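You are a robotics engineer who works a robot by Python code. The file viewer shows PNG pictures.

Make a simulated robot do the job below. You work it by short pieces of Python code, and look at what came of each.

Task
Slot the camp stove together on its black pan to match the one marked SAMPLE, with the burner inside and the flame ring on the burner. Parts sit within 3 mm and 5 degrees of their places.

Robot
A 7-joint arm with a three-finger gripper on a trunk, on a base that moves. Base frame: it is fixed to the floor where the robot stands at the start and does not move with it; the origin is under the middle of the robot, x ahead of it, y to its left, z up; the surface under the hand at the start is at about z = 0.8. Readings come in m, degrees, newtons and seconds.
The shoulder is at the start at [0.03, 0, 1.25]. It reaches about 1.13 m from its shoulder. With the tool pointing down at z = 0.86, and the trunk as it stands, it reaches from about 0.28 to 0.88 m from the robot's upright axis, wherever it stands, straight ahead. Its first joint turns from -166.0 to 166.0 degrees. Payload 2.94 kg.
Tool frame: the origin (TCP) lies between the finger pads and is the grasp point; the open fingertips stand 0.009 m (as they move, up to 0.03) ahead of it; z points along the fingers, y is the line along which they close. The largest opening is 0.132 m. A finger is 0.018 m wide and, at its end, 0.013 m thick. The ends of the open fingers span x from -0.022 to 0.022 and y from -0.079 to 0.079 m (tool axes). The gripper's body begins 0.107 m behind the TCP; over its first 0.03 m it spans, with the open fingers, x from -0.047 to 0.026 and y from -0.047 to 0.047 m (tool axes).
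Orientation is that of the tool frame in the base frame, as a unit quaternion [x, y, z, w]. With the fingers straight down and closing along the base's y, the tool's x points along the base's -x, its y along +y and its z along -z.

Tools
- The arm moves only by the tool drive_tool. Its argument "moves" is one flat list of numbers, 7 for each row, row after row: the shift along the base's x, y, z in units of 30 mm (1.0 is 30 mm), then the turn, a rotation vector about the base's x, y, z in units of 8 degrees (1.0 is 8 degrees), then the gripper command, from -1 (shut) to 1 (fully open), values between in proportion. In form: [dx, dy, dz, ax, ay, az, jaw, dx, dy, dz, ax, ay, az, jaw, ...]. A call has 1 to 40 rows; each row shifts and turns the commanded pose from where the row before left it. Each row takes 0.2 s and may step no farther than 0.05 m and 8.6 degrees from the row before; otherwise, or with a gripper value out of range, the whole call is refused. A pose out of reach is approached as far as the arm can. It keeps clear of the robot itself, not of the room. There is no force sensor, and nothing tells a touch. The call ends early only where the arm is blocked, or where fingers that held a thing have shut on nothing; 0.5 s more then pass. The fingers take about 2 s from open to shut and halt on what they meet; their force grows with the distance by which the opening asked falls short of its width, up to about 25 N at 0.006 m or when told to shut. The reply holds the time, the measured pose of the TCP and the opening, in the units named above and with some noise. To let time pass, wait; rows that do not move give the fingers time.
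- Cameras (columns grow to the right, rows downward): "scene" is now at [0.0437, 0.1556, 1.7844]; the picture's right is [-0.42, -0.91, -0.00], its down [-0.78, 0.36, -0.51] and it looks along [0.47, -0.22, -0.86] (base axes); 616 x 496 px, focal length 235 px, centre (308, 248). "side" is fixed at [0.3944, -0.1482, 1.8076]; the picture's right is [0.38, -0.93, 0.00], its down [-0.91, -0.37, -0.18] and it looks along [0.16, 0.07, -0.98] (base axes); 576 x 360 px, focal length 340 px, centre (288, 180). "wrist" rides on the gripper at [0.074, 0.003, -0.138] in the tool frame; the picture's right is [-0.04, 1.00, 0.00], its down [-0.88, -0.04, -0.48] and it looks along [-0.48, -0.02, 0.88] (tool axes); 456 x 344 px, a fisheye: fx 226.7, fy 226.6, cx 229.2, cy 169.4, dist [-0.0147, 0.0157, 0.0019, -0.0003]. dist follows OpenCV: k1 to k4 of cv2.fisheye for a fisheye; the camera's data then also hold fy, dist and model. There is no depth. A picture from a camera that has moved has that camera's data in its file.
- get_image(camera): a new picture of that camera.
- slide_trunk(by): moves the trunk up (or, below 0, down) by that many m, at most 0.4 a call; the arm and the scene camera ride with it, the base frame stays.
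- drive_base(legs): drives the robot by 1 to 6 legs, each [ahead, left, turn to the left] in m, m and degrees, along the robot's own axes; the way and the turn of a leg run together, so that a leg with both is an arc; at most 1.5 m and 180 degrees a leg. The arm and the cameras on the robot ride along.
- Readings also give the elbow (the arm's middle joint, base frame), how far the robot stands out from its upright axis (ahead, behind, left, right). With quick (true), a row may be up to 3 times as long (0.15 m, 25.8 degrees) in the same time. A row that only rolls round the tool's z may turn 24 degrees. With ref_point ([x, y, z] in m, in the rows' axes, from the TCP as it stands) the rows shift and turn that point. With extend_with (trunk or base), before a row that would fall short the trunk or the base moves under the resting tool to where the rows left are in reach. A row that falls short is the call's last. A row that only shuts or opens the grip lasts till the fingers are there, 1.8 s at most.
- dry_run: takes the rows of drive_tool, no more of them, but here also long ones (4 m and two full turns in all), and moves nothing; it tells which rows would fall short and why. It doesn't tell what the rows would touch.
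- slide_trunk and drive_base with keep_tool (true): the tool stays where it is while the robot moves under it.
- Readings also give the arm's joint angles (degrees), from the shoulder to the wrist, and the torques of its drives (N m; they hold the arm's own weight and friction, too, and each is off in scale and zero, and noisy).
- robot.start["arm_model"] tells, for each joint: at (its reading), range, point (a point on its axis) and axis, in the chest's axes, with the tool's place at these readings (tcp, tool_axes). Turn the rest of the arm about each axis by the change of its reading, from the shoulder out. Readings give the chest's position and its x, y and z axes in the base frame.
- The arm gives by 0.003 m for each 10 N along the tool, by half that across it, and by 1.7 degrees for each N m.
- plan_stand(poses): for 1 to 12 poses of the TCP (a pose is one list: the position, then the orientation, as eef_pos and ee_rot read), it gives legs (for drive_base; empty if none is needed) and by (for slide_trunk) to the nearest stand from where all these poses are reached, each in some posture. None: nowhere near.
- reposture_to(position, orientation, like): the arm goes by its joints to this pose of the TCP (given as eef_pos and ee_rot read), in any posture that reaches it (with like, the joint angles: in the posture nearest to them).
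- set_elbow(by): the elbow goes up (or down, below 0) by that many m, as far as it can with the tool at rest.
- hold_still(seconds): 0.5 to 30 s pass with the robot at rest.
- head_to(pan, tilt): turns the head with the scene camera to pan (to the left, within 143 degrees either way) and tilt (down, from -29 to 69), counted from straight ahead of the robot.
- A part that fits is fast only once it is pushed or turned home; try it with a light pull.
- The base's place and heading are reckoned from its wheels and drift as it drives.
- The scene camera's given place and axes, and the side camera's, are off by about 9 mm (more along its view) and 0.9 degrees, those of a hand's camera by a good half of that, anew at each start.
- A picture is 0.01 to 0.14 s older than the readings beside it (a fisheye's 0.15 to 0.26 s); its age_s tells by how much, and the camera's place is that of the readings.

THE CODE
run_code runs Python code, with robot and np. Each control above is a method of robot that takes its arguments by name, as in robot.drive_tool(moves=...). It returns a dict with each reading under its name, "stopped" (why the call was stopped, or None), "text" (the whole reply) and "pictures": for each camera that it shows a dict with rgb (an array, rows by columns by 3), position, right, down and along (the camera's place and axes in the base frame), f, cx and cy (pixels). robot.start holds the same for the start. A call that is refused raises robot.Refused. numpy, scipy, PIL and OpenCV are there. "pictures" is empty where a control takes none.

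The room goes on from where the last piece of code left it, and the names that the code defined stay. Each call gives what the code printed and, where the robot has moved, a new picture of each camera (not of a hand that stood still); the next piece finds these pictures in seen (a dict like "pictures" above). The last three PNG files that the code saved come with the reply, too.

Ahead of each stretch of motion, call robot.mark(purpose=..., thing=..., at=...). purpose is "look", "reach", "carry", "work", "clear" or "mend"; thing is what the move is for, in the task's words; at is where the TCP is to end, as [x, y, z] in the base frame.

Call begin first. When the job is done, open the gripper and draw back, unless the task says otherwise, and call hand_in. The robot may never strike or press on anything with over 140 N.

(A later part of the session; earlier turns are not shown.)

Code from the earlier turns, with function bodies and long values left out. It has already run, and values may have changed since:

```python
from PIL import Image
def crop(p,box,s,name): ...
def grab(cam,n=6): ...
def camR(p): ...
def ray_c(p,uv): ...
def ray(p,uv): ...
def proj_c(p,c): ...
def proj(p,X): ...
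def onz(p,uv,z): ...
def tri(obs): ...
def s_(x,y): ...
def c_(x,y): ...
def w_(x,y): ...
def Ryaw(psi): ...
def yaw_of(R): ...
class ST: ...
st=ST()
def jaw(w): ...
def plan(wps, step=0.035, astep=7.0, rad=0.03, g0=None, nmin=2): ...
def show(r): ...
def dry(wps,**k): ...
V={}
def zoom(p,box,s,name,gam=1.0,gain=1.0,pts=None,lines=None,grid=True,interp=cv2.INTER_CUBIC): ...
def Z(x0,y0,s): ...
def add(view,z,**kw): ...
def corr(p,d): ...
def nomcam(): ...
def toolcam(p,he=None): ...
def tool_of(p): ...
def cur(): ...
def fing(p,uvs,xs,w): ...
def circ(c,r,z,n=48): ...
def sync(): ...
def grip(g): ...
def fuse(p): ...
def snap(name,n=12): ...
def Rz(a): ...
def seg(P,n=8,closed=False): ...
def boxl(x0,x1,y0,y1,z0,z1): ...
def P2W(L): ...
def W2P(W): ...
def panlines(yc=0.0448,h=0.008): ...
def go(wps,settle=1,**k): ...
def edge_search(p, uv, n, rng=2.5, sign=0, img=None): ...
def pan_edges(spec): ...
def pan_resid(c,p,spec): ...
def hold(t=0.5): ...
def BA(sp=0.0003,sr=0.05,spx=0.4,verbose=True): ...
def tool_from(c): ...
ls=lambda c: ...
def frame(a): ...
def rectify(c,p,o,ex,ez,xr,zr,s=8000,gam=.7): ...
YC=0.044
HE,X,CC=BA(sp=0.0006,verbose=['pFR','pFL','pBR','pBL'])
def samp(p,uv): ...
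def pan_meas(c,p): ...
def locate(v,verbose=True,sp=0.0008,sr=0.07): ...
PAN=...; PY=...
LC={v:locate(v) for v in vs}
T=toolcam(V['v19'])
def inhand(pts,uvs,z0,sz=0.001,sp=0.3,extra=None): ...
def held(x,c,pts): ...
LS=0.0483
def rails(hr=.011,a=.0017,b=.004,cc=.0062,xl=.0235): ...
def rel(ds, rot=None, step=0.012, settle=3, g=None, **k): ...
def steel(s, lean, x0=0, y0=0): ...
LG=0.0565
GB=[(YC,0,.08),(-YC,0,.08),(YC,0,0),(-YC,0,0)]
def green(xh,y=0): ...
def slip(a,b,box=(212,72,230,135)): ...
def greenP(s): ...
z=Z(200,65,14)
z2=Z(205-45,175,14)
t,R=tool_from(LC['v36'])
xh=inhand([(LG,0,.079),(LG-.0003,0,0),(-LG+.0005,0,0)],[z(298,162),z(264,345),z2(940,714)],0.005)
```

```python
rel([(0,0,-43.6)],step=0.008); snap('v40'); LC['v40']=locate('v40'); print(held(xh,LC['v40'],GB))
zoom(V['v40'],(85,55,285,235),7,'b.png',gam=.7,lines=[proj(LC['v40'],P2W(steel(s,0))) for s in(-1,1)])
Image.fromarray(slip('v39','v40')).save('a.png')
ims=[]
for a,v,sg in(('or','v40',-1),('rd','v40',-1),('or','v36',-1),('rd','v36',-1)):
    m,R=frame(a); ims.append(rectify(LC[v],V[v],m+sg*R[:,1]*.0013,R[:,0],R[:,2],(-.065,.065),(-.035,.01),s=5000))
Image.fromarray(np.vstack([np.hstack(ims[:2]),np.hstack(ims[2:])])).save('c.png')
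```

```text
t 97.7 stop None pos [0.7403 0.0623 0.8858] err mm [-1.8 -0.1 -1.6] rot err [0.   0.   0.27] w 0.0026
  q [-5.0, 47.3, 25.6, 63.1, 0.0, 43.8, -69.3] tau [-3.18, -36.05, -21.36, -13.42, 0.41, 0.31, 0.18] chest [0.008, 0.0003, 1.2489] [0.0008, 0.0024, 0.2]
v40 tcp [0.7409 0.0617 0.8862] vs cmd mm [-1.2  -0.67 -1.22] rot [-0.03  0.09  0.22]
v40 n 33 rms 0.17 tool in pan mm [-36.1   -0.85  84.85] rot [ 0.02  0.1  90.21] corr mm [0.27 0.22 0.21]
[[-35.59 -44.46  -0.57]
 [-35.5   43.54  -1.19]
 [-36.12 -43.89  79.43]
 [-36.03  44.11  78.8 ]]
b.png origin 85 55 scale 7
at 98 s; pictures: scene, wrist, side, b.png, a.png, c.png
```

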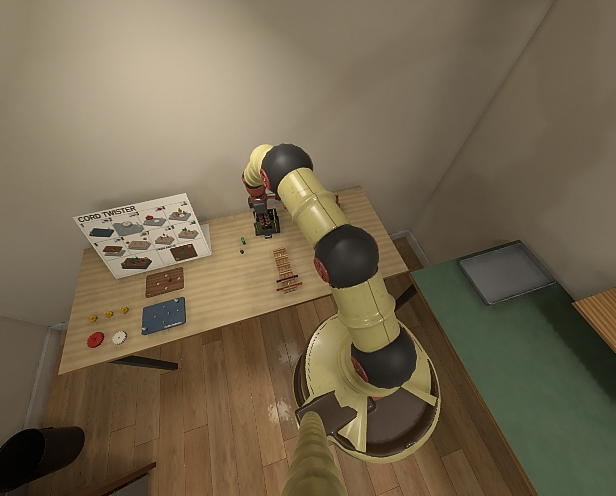

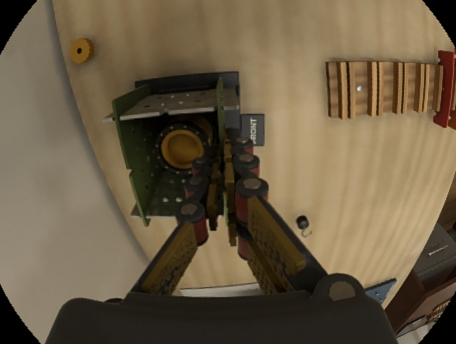

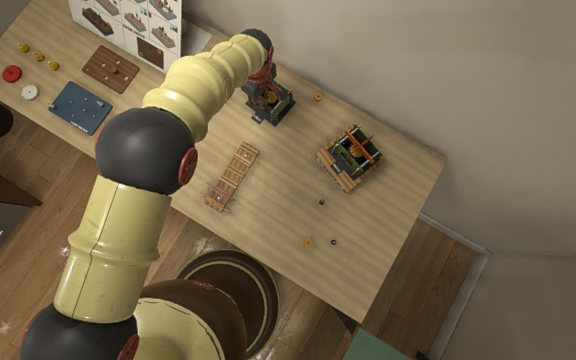

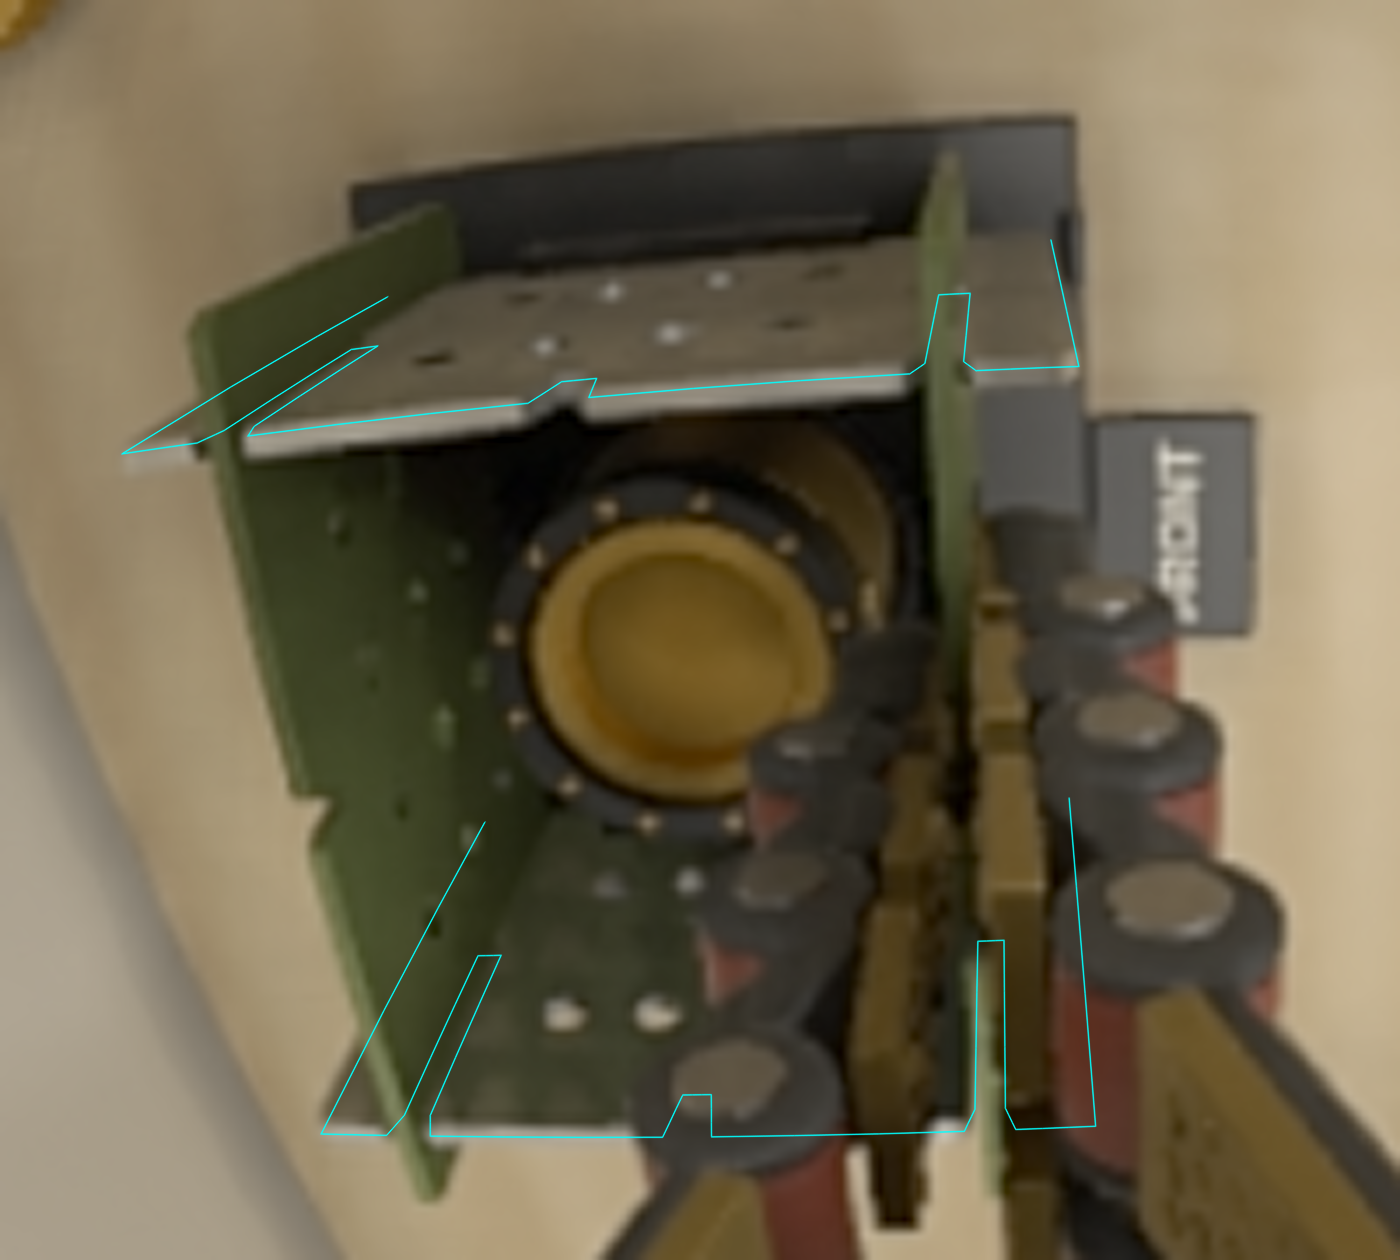

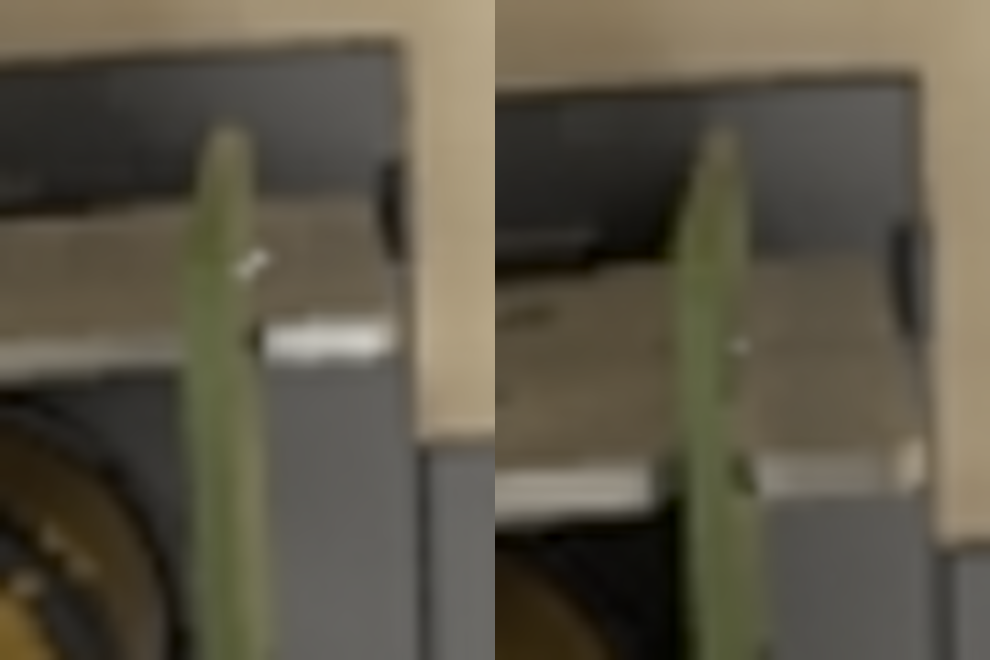

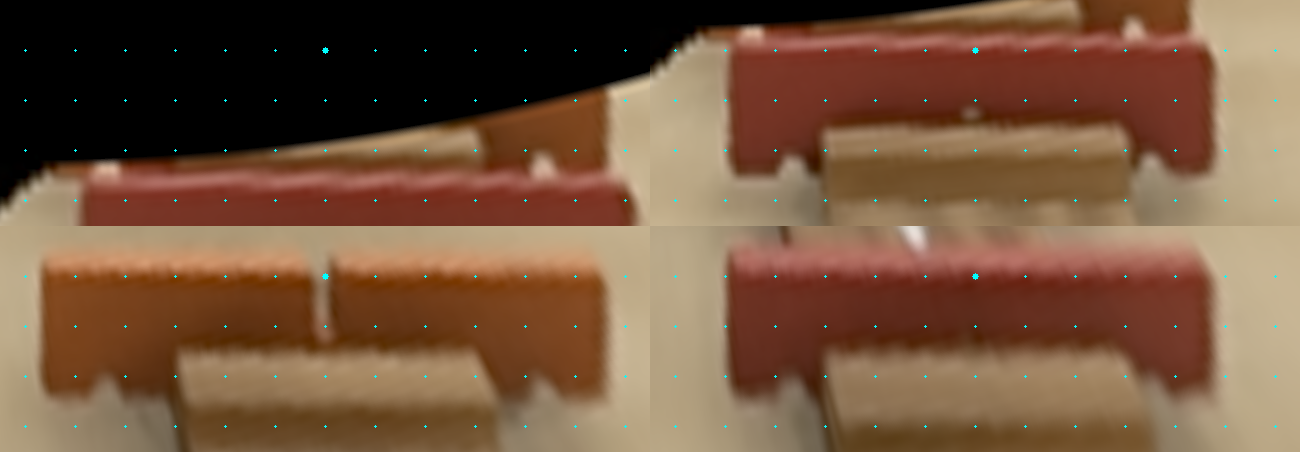

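```python
fing(V['v35'],[Z(170,50,6)(382,462)],[(.022,1)],0.0168); fing(V['v25'],[Z(200,72,16)(385,895)],[(.022,1)],0.0024)
robot.mark(purpose='clear',thing='green front plate',at=[st.p[0],st.p[1],0.94])
rel([(0,0,0.5)],g=jaw(0.020),settle=1,nmin=2); snap('v41'); LC['v41']=locate('v41')
m=(X['orL']+X['orR'])/2+[0.0005,0.0,0.0190]
robot.mark(purpose='reach',thing='orange cross bar',at=list(m))
p=st.p.copy()
wp=[((p[0],p[1],0.955),None,None),((0.62,0.066,0.955),Ryaw(77),None),((m[0],m[1],0.91),Ryaw(81.7),jaw(0.016)),(m,None,None)]
dry(wp); go(wp,rad=0.028,settle=4); snap('v42'); LC['v42']=locate('v42')
zoom(V['v42'],(150,50,280,250),6,'a.png',gam=.7,pts=proj(T,[(LG,0,.017),(-LG,0,.017),(LG,0,.042),(0,0,.017)]))
```

```text
by x [0.022  0.0087 0.0294] by y [0.0309 0.0084 0.0019]
by x [0.022  0.0013 0.0283] by y [0.0206 0.0012 0.0325]
t 99.3 stop None pos [0.741  0.0623 0.8863] err mm [-1.1 -0.1 -1.6] rot err [0.18 0.14 0.27] w 0.0199
  q [-4.9, 48.1, 23.8, 64.4, 0.2, 43.4, -69.5] tau [-2.31, -37.06, -21.27, -13.87, 0.19, 0.1, 0.26] chest [0.0082, 0.0004, 1.2489] [0.0008, 0.0024, 0.2]
v41 tcp [0.7415 0.0621 0.8861] vs cmd mm [-0.58 -0.27 -1.84] rot [0.21 0.15 0.22]
v41 n 35 rms 0.13 tool in pan mm [-35.98  -0.54  84.37] rot [ 0.29  0.04 90.2 ] corr mm [-0.1  -0.02 -0.15]
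15 every row is in reach
t 103.2 stop None pos [0.4189 0.0815 0.8485] err mm [-1.3  1.4 -1.3] rot err [0.17 0.15 0.11] w 0.0162
  q [-11.5, 17.6, 47.3, 106.2, 1.8, 8.7, -72.0] tau [-1.84, -22.31, -14.64, -6.28, 0.15, 0.15, 0.23] chest [0.0052, 0.0022, 1.2484] [0.0008, 0.0024, 0.2]
v42 tcp [0.4187 0.0808 0.8483] vs cmd mm [-1.53  0.67 -1.48] rot [0.18 0.21 0.1 ]
v42 n 25 rms 0.07 tool in pan mm [-351.2   -71.5    46.79] rot [ 0.29  0.09 97.75] corr mm [ 0.17 -0.18  0.04]
a.png origin 150 50 scale 6
at 103 s; pictures: scene, wrist, side, a.png
```

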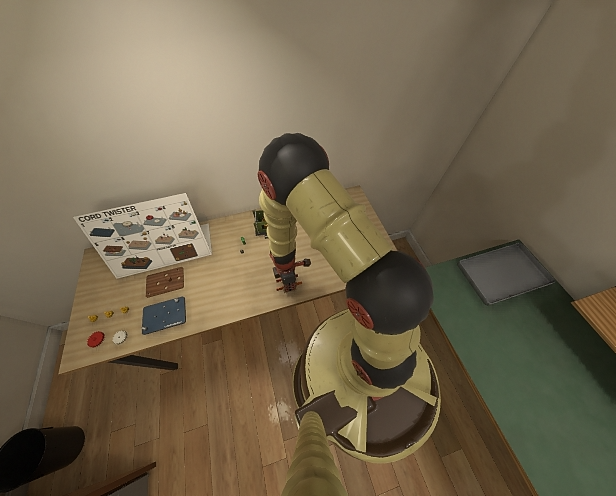

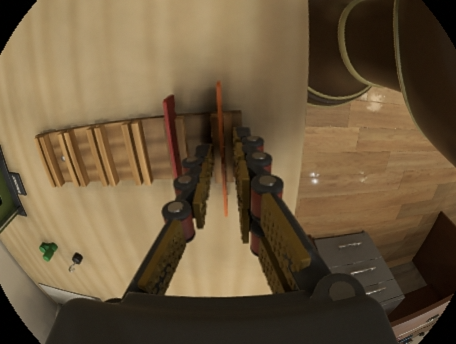

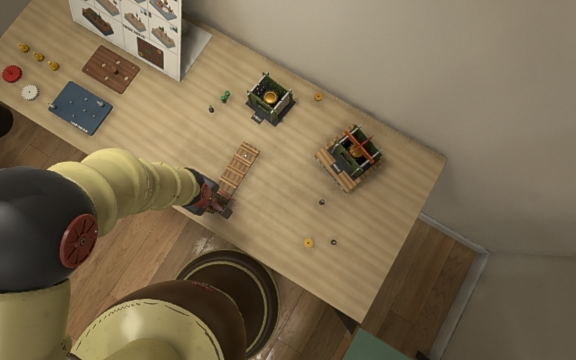

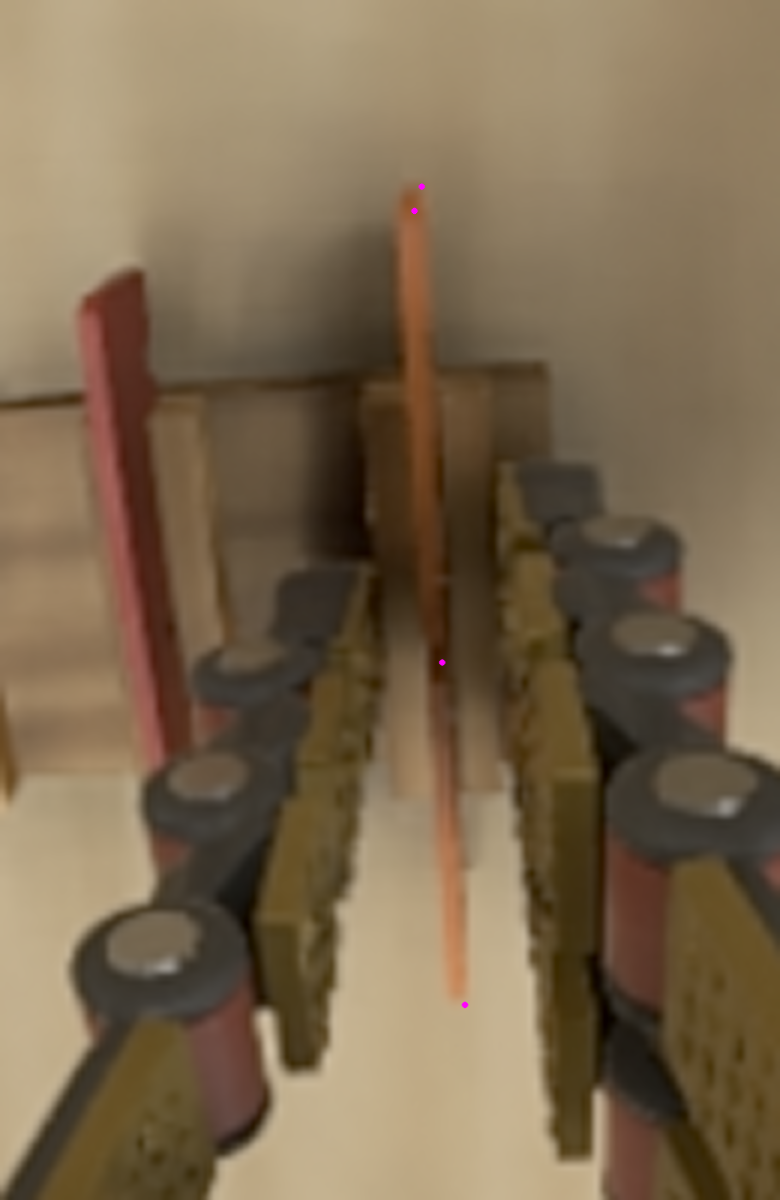

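```python
go([(st.p+st.R@[0,-0.0006,0.001],None,jaw(0.013)),],nmin=2,settle=0)
grip(-1); snap('v43')
tg=P2W([0.0015,0,0])[0]
robot.mark(purpose='carry',thing='orange cross bar',at=[tg[0],tg[1],0.912])
p=st.p.copy()
wp=[((p[0],p[1],0.90),None,None),((0.62,0.066,0.965),Ryaw(77),None),((tg[0],tg[1],0.965),Ryaw(PY+89.85),None),((tg[0],tg[1],0.930),None,None)]
go(wp,rad=0.025,settle=3); snap('v44',20); LC['v44']=locate('v44')
WALLS=[steel(1,0),steel(-1,0),greenP(1),greenP(-1)]
zoom(V['v44'],(140,55,310,215),8,'b.png',gam=.7,lines=[proj(LC['v44'],P2W(l)) for l in WALLS])
Image.fromarray(np.hstack([zoom(V[v],b,12,None,gam=.7) for v in('v43','v44') for b in((205,65,235,125),(212,175,242,235))])).save('c.png')
```

```text
t 104.1 stop None pos [0.4197 0.0803 0.8473] err mm [-1.1  0.3 -1.5] rot err [0.1  0.24 0.11] w 0.0132
  q [-11.4, 17.9, 47.2, 105.9, 1.5, 8.9, -71.9] tau [-2.77, -22.53, -14.77, -7.49, 0.18, 0.11, 0.26] chest [0.0053, 0.0022, 1.2484] [0.0008, 0.0024, 0.2]
t 104.9 stop None pos [0.4194 0.0804 0.8475] err mm [-1.4  0.4 -1.3] rot err [0.1  0.24 0.11] w 0.0025
  q [-11.4, 18.0, 47.3, 105.9, 1.3, 8.9, -71.7] tau [-1.25, -22.53, -14.99, -7.61, 0.22, 0.25, 0.16] chest [0.0051, 0.0023, 1.2484] [0.0008, 0.0024, 0.2]
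v43 tcp [0.4196 0.0797 0.8471] vs cmd mm [-1.26 -0.33 -1.63] rot [0.11 0.28 0.04]
t 108.6 stop None pos [0.7766 0.0522 0.9267] err mm [-1.  -0.1 -3.3] rot err [ 0.07 -0.09  0.1 ] w 0.0025
  q [-3.9, 49.4, 21.0, 59.1, 0.1, 50.0, -70.1] tau [-2.1, -38.34, -22.82, -14.84, 0.24, 0.19, 0.26] chest [0.009, 0.0022, 1.2481] [0.0008, 0.0024, 0.2]
v44 tcp [0.7768 0.052  0.9273] vs cmd mm [-0.83 -0.35 -2.73] rot [ 0.03 -0.1   0.11]
v44 n 53 rms 0.11 tool in pan mm [  0.36  -0.54 125.57] rot [-0.01 -0.1  89.96] corr mm [-0.44  0.02 -0.16]
b.png origin 140 55 scale 8
at 109 s; pictures: scene, wrist, side, b.png, c.png
```

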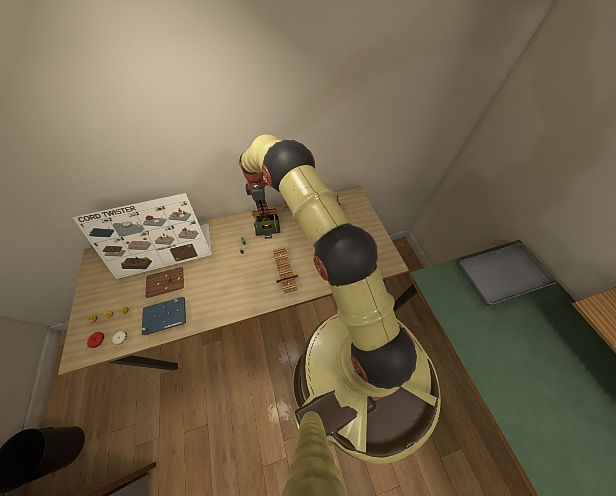

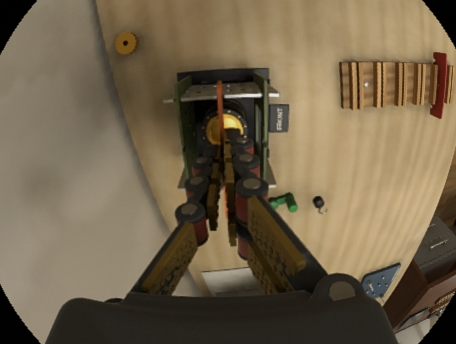

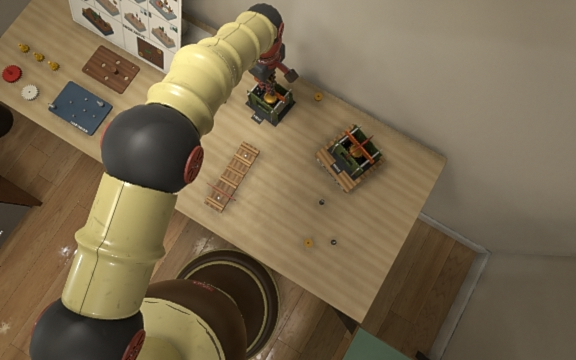

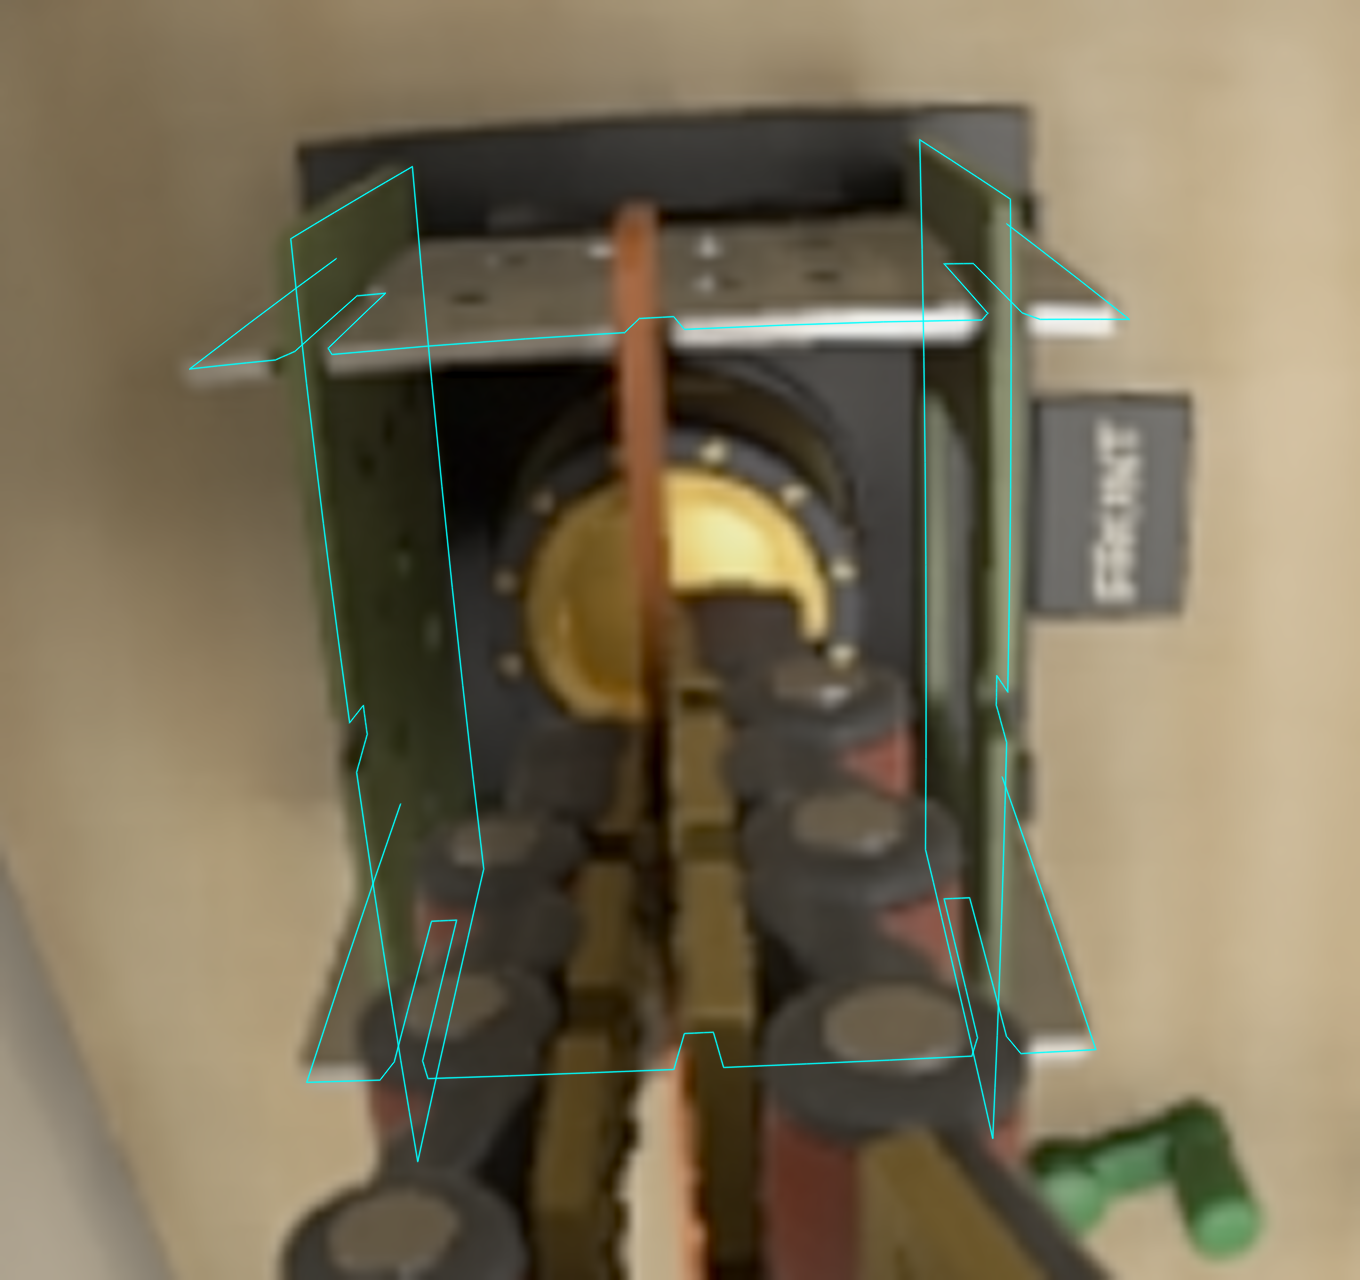

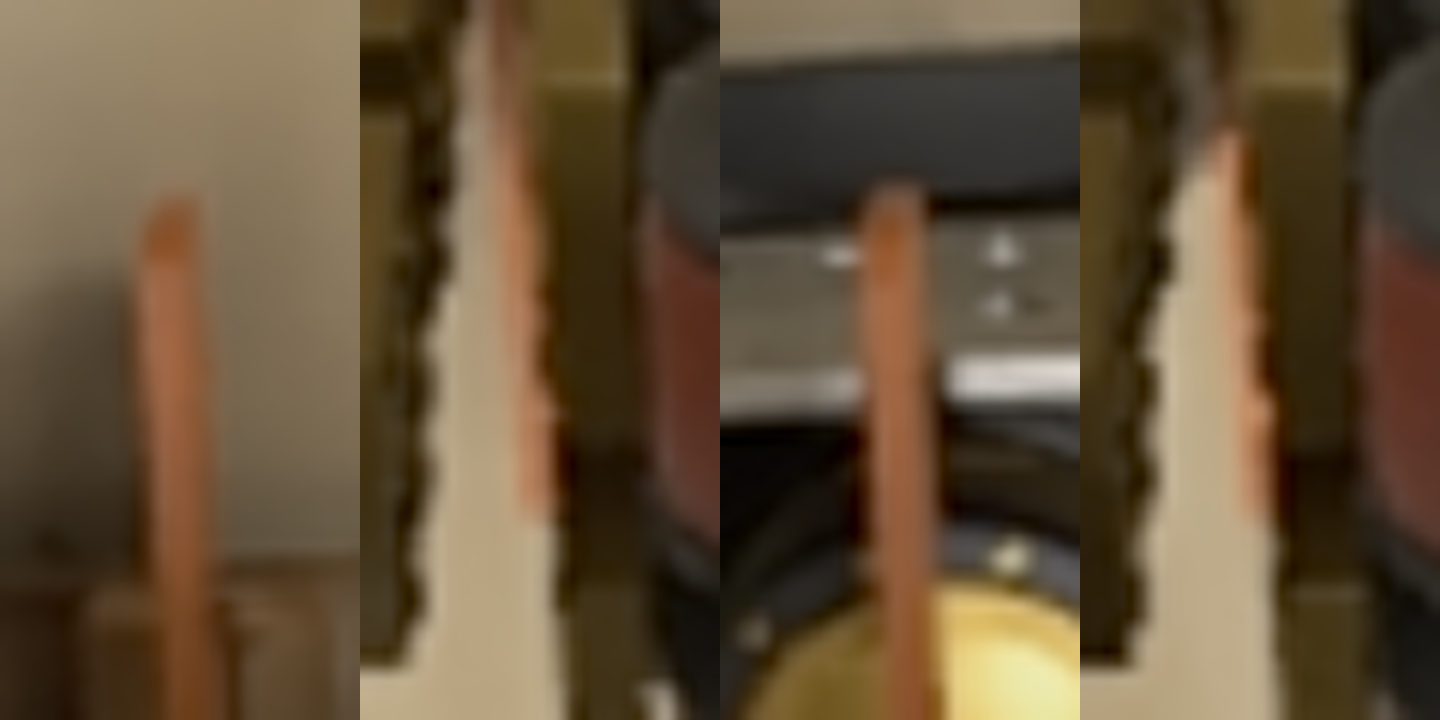

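```python
z=Z(205,65,12); z2=Z(212-30,175,12)
t,R=V['v43']['tool']; print([np.round(R.T@(X[k]-t)*1e3,2) for k in('orR','orL')],np.degrees(R[2,:2]))
xh=inhand([(LG,0,.024),(LG-.0003,0,0),(-LG+.0005,0,0)],[z(178,190),z(168,260),z2(540,520)],0.0168)
OB=[(YC,0,.025),(-YC,0,.025),(YC,0,0),(-YC,0,0)]
print(held(xh,LC['v44'],OB))
z=Z(140,55,8)
print(np.round(W2P(onz(LC['v44'],[z(614,342),z(673,333),z(800,327),z(1060,1048),z(340,1078),z(1000,500),z(322,560)],PAN[2]+.08))*1e3,1))
```

```text
[array([55.86, -0.19, 16.1 ]), array([-56.69,  -0.19,  16.65])] [-0.0705  0.2979]
in hand mm [-0.19 -0.21 15.56] deg [0.45 0.18 0.19] res px [0.0, 0.8, -0.0, -0.5, -0.0, -0.2]
[[  0.63 -44.39  85.1 ]
 [  1.    43.61  84.91]
 [  0.4  -44.34 110.1 ]
 [  0.77  43.66 109.91]]
[[  4.1 -43.   80. ]
 [ -1.9 -43.6  80. ]
 [-14.6 -43.7  80. ]
 [-43.9  43.6  80. ]
 [ 43.9  43.6  80. ]
 [-34.9 -24.7  80. ]
 [ 36.6 -21.8  80. ]]
at 109 s; pictures: none, as the robot has not moved
```

```python
rel([(-0.2,0.35,-3),(-0.2,0.35,-18)],step=0.006); snap('v45'); LC['v45']=locate('v45'); print(held(xh,LC['v45'],OB))
zoom(V['v45'],(140,55,310,215),8,'b.png',gam=.7,lines=[proj(LC['v45'],P2W(l)) for l in WALLS[:2]])
Image.fromarray(np.hstack([zoom(V[v],b,12,None,gam=.7) for v in('v44','v45') for b in((205,65,235,125),(212,175,242,235))])).save('c.png')
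```

```text
t 110.5 stop None pos [0.7767 0.0546 0.9103] err mm [-0.8  1.9 -1.7] rot err [-0.09 -0.07  0.1 ] w 0.0025
  q [-4.0, 50.9, 21.2, 58.3, 0.1, 49.1, -70.1] tau [-1.63, -39.24, -22.44, -15.58, 0.21, 0.06, 0.34] chest [0.009, 0.0023, 1.2481] [0.0008, 0.0024, 0.2]
v45 tcp [0.7766 0.0542 0.9102] vs cmd mm [-0.88  1.46 -1.77] rot [-0.02 -0.04  0.09]
v45 n 50 rms 0.14 tool in pan mm [  0.45   0.47 108.59] rot [-0.07 -0.02 89.94] corr mm [ 0.39 -1.04 -0.09]
[[  0.69 -43.45  68.2 ]
 [  1.09  44.55  67.87]
 [  0.47 -43.35  93.2 ]
 [  0.87  44.65  92.86]]
b.png origin 140 55 scale 8
at 111 s; pictures: scene, wrist, side, b.png, c.png
```

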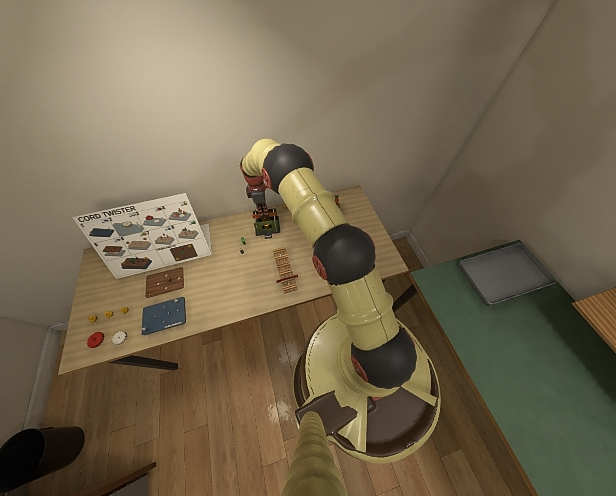

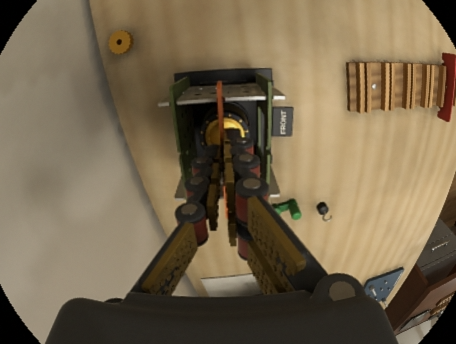

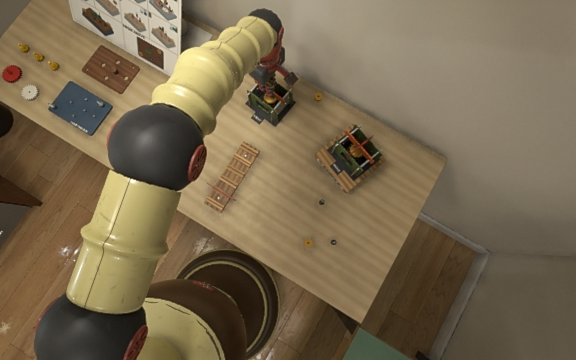

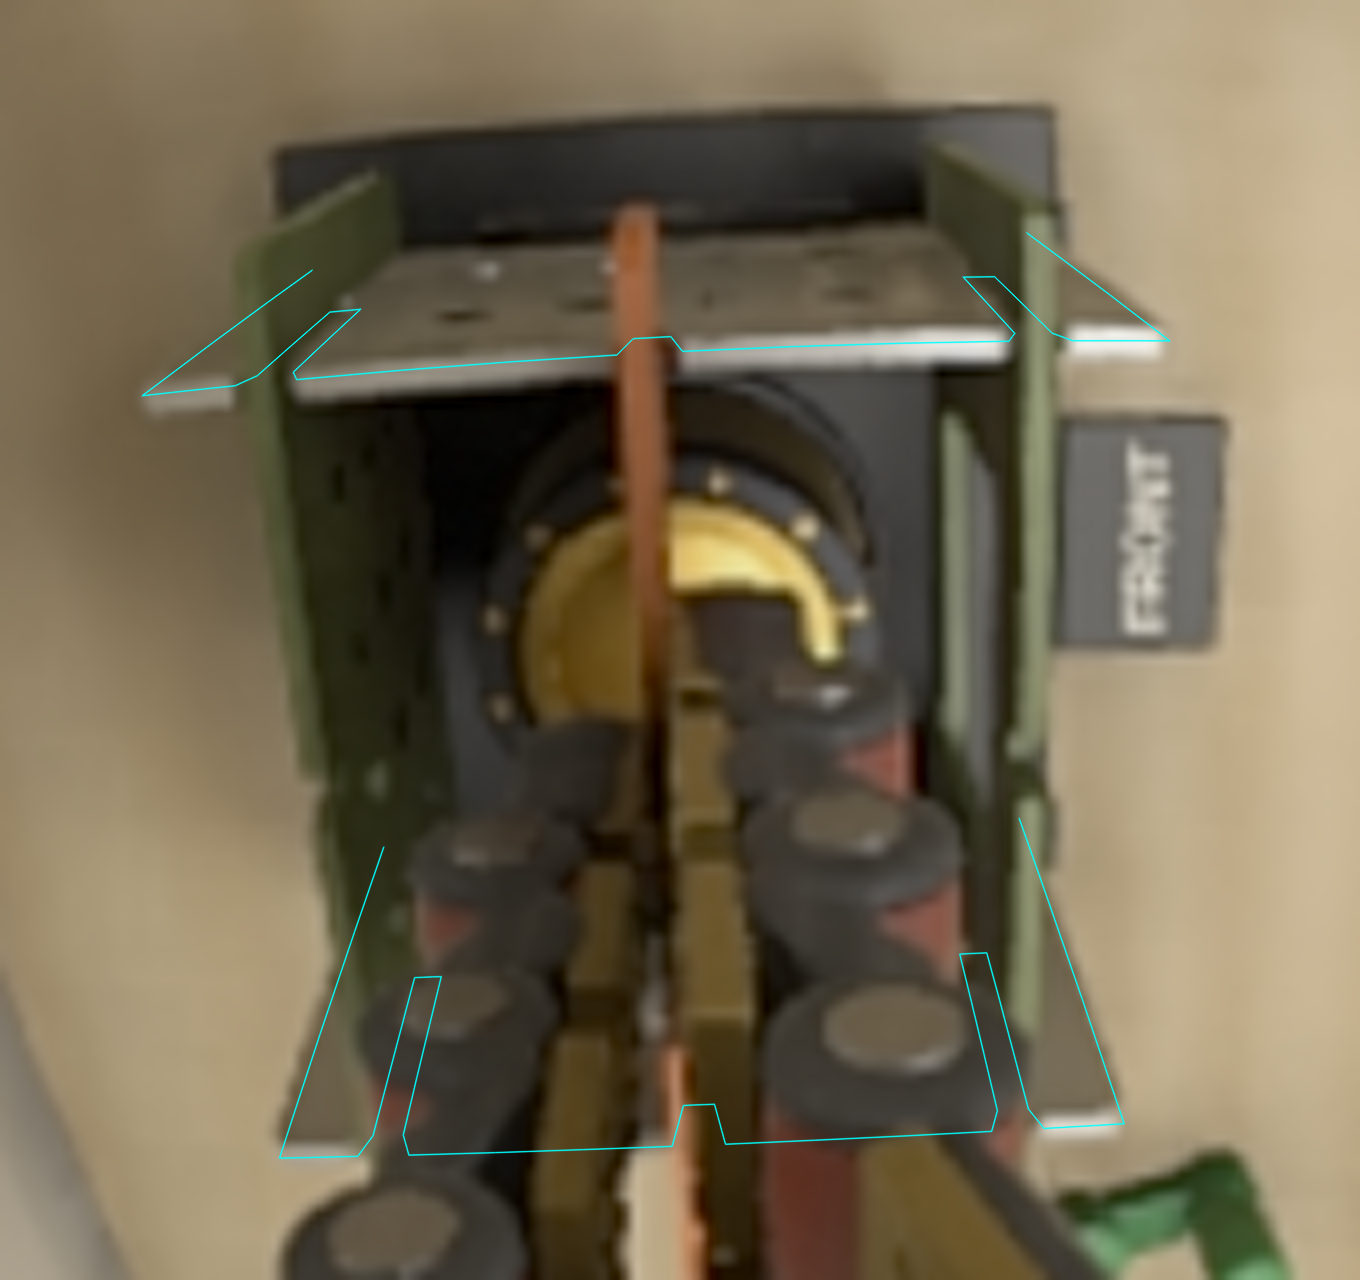

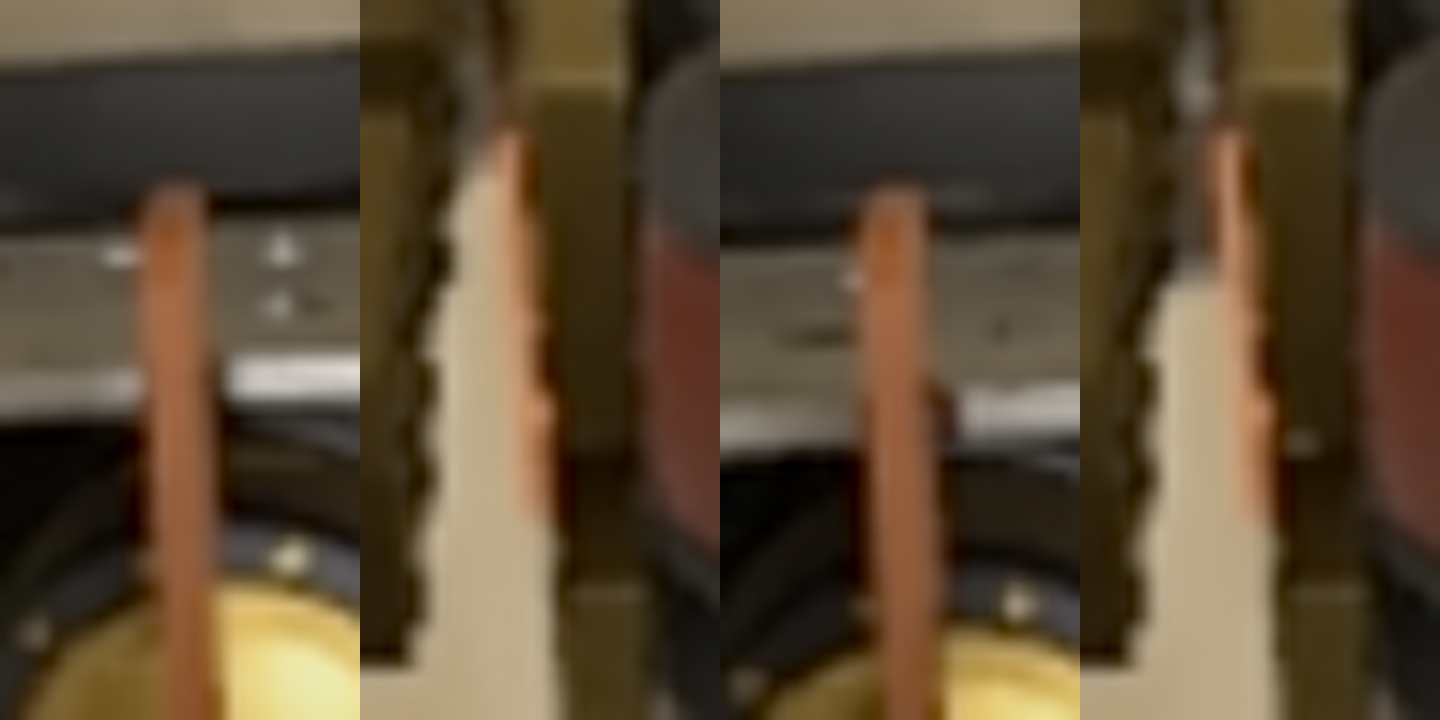

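```python
rel([(-0.4,-0.4,-2)],step=0.004); snap('v46'); LC['v46']=locate('v46'); print(held(xh,LC['v46'],OB))
Image.fromarray(np.hstack([zoom(V[v],b,12,None,gam=.7) for v in('v45','v46') for b in((205,65,235,125),(212,175,242,235))])).save('c.png')
```

```text
t 111.6 stop None pos [0.7769 0.0546 0.9103] err mm [-0.1  2.2  0.3] rot err [0.21 0.3  0.26] w 0.0025
  q [-4.0, 51.4, 20.9, 57.8, 0.3, 49.8, -70.2] tau [-1.58, -35.49, -21.47, -14.39, 0.16, -0.09, 0.2] chest [0.0071, 0.0008, 1.2505] [0.0008, 0.0024, 0.2]
v46 tcp [0.7768 0.0534 0.9105] vs cmd mm [-0.18  1.01  0.47] rot [0.16 0.26 0.19]
v46 n 52 rms 0.17 tool in pan mm [  0.77   0.79 108.77] rot [ 0.28  0.16 90.03] corr mm [ 0.33 -0.09 -0.16]
[[  0.85 -43.05  68.29]
 [  1.1   44.95  68.13]
 [  0.77 -43.    93.29]
 [  1.03  45.    93.13]]
at 112 s; pictures: scene, wrist, side, c.png
```

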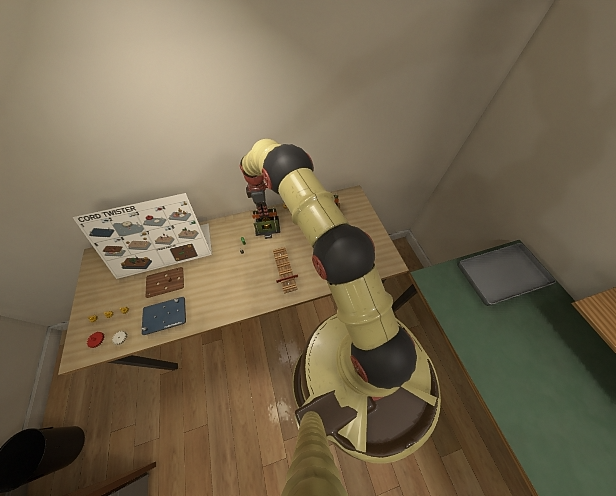

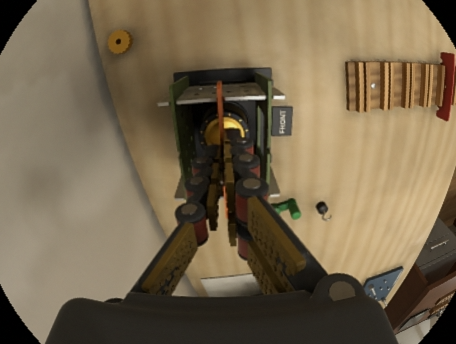

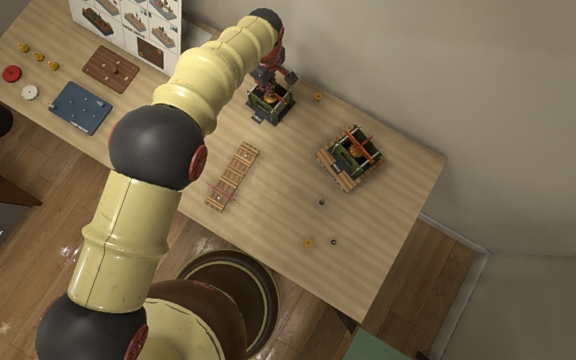

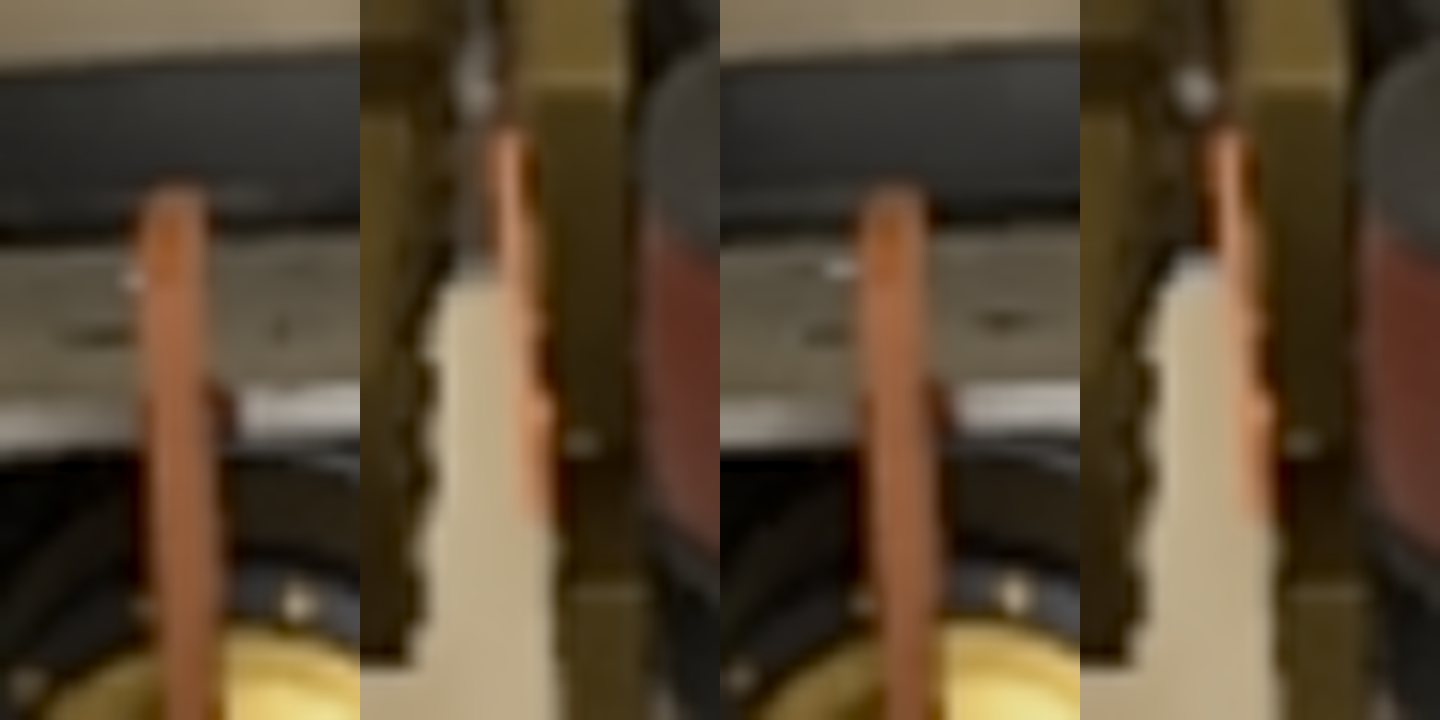

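```python
robot.mark(purpose='clear',thing='orange cross bar',at=[st.p[0],st.p[1],0.95])
rel([(0,-0.3,1.5)],g=jaw(0.018),settle=4,nmin=2); snap('v47'); LC['v47']=locate('v47')
m,Rb=frame('rd'); m=m+Rb[:,0]*0.027+[0.0012,-0.0003,0]; m[2]=0.8306+0.0203
robot.mark(purpose='reach',thing='red cross bar',at=list(m))
p=st.p.copy()
wp=[((p[0],p[1],0.965),None,None),((0.64,0.075,0.965),Ryaw(77),None),((m[0],m[1],0.91),Ryaw(81.6),jaw(0.016)),(m,None,None)]
go(wp,rad=0.022,settle=4); snap('v48')
zoom(V['v48'],(150,40,280,220),6,'a.png',gam=.7,pts=proj(T,[(.0275+LS,0,.018),(.0275-LS,0,.018),(.0275+LS,0,.043)]))
def barP(L,ax,top=.093):
    q=[(-L,top-.025),(-L,top),(L,top),(L,top-.025)]
    return seg([(a,0,b) if ax==0 else (0,a,b) for a,b in q])
zoom(V['v47'],(140,55,310,230),7,'b.png',gam=.7,lines=[proj(LC['v47'],P2W(l)) for l in WALLS[2:]+[barP(LG,1)]],pts=proj(LC['v47'],P2W([(0,-.003,.093),(0,.003,.093)])))
```

```text
t 113.4 stop None pos [0.777  0.0544 0.9091] err mm [ 0.1  2.3 -2.4] rot err [0.11 0.23 0.26] w 0.0181
  q [-4.0, 51.2, 21.1, 58.1, 0.2, 49.6, -70.1] tau [-1.92, -38.39, -22.47, -14.58, 0.15, 0.2, 0.19] chest [0.0079, 0.0021, 1.2492] [0.0008, 0.0024, 0.2]
v47 tcp [0.7766 0.0538 0.9096] vs cmd mm [-0.34  1.64 -1.91] rot [0.07 0.31 0.14]
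v47 n 51 rms 0.11 tool in pan mm [ -0.21   0.63 107.87] rot [ 0.23  0.28 89.98] corr mm [-0.33 -0.51 -0.18]
t 117.3 stop None pos [0.4626 0.102  0.8479] err mm [ 0.3  0.2 -3. ] rot err [0.35 0.3  0.21] w 0.0181
  q [-13.0, 21.0, 45.3, 99.9, 1.4, 13.8, -70.1] tau [-2.1, -24.71, -15.84, -8.01, 0.13, 0.22, 0.23] chest [0.0048, 0.0028, 1.25] [0.0008, 0.0024, 0.2]
v48 tcp [0.4629 0.1021 0.8487] vs cmd mm [ 0.52  0.37 -2.25] rot [0.29 0.36 0.19]
a.png origin 150 40 scale 6
b.png origin 140 55 scale 7
at 117 s; pictures: scene, wrist, side, a.png, b.png
```

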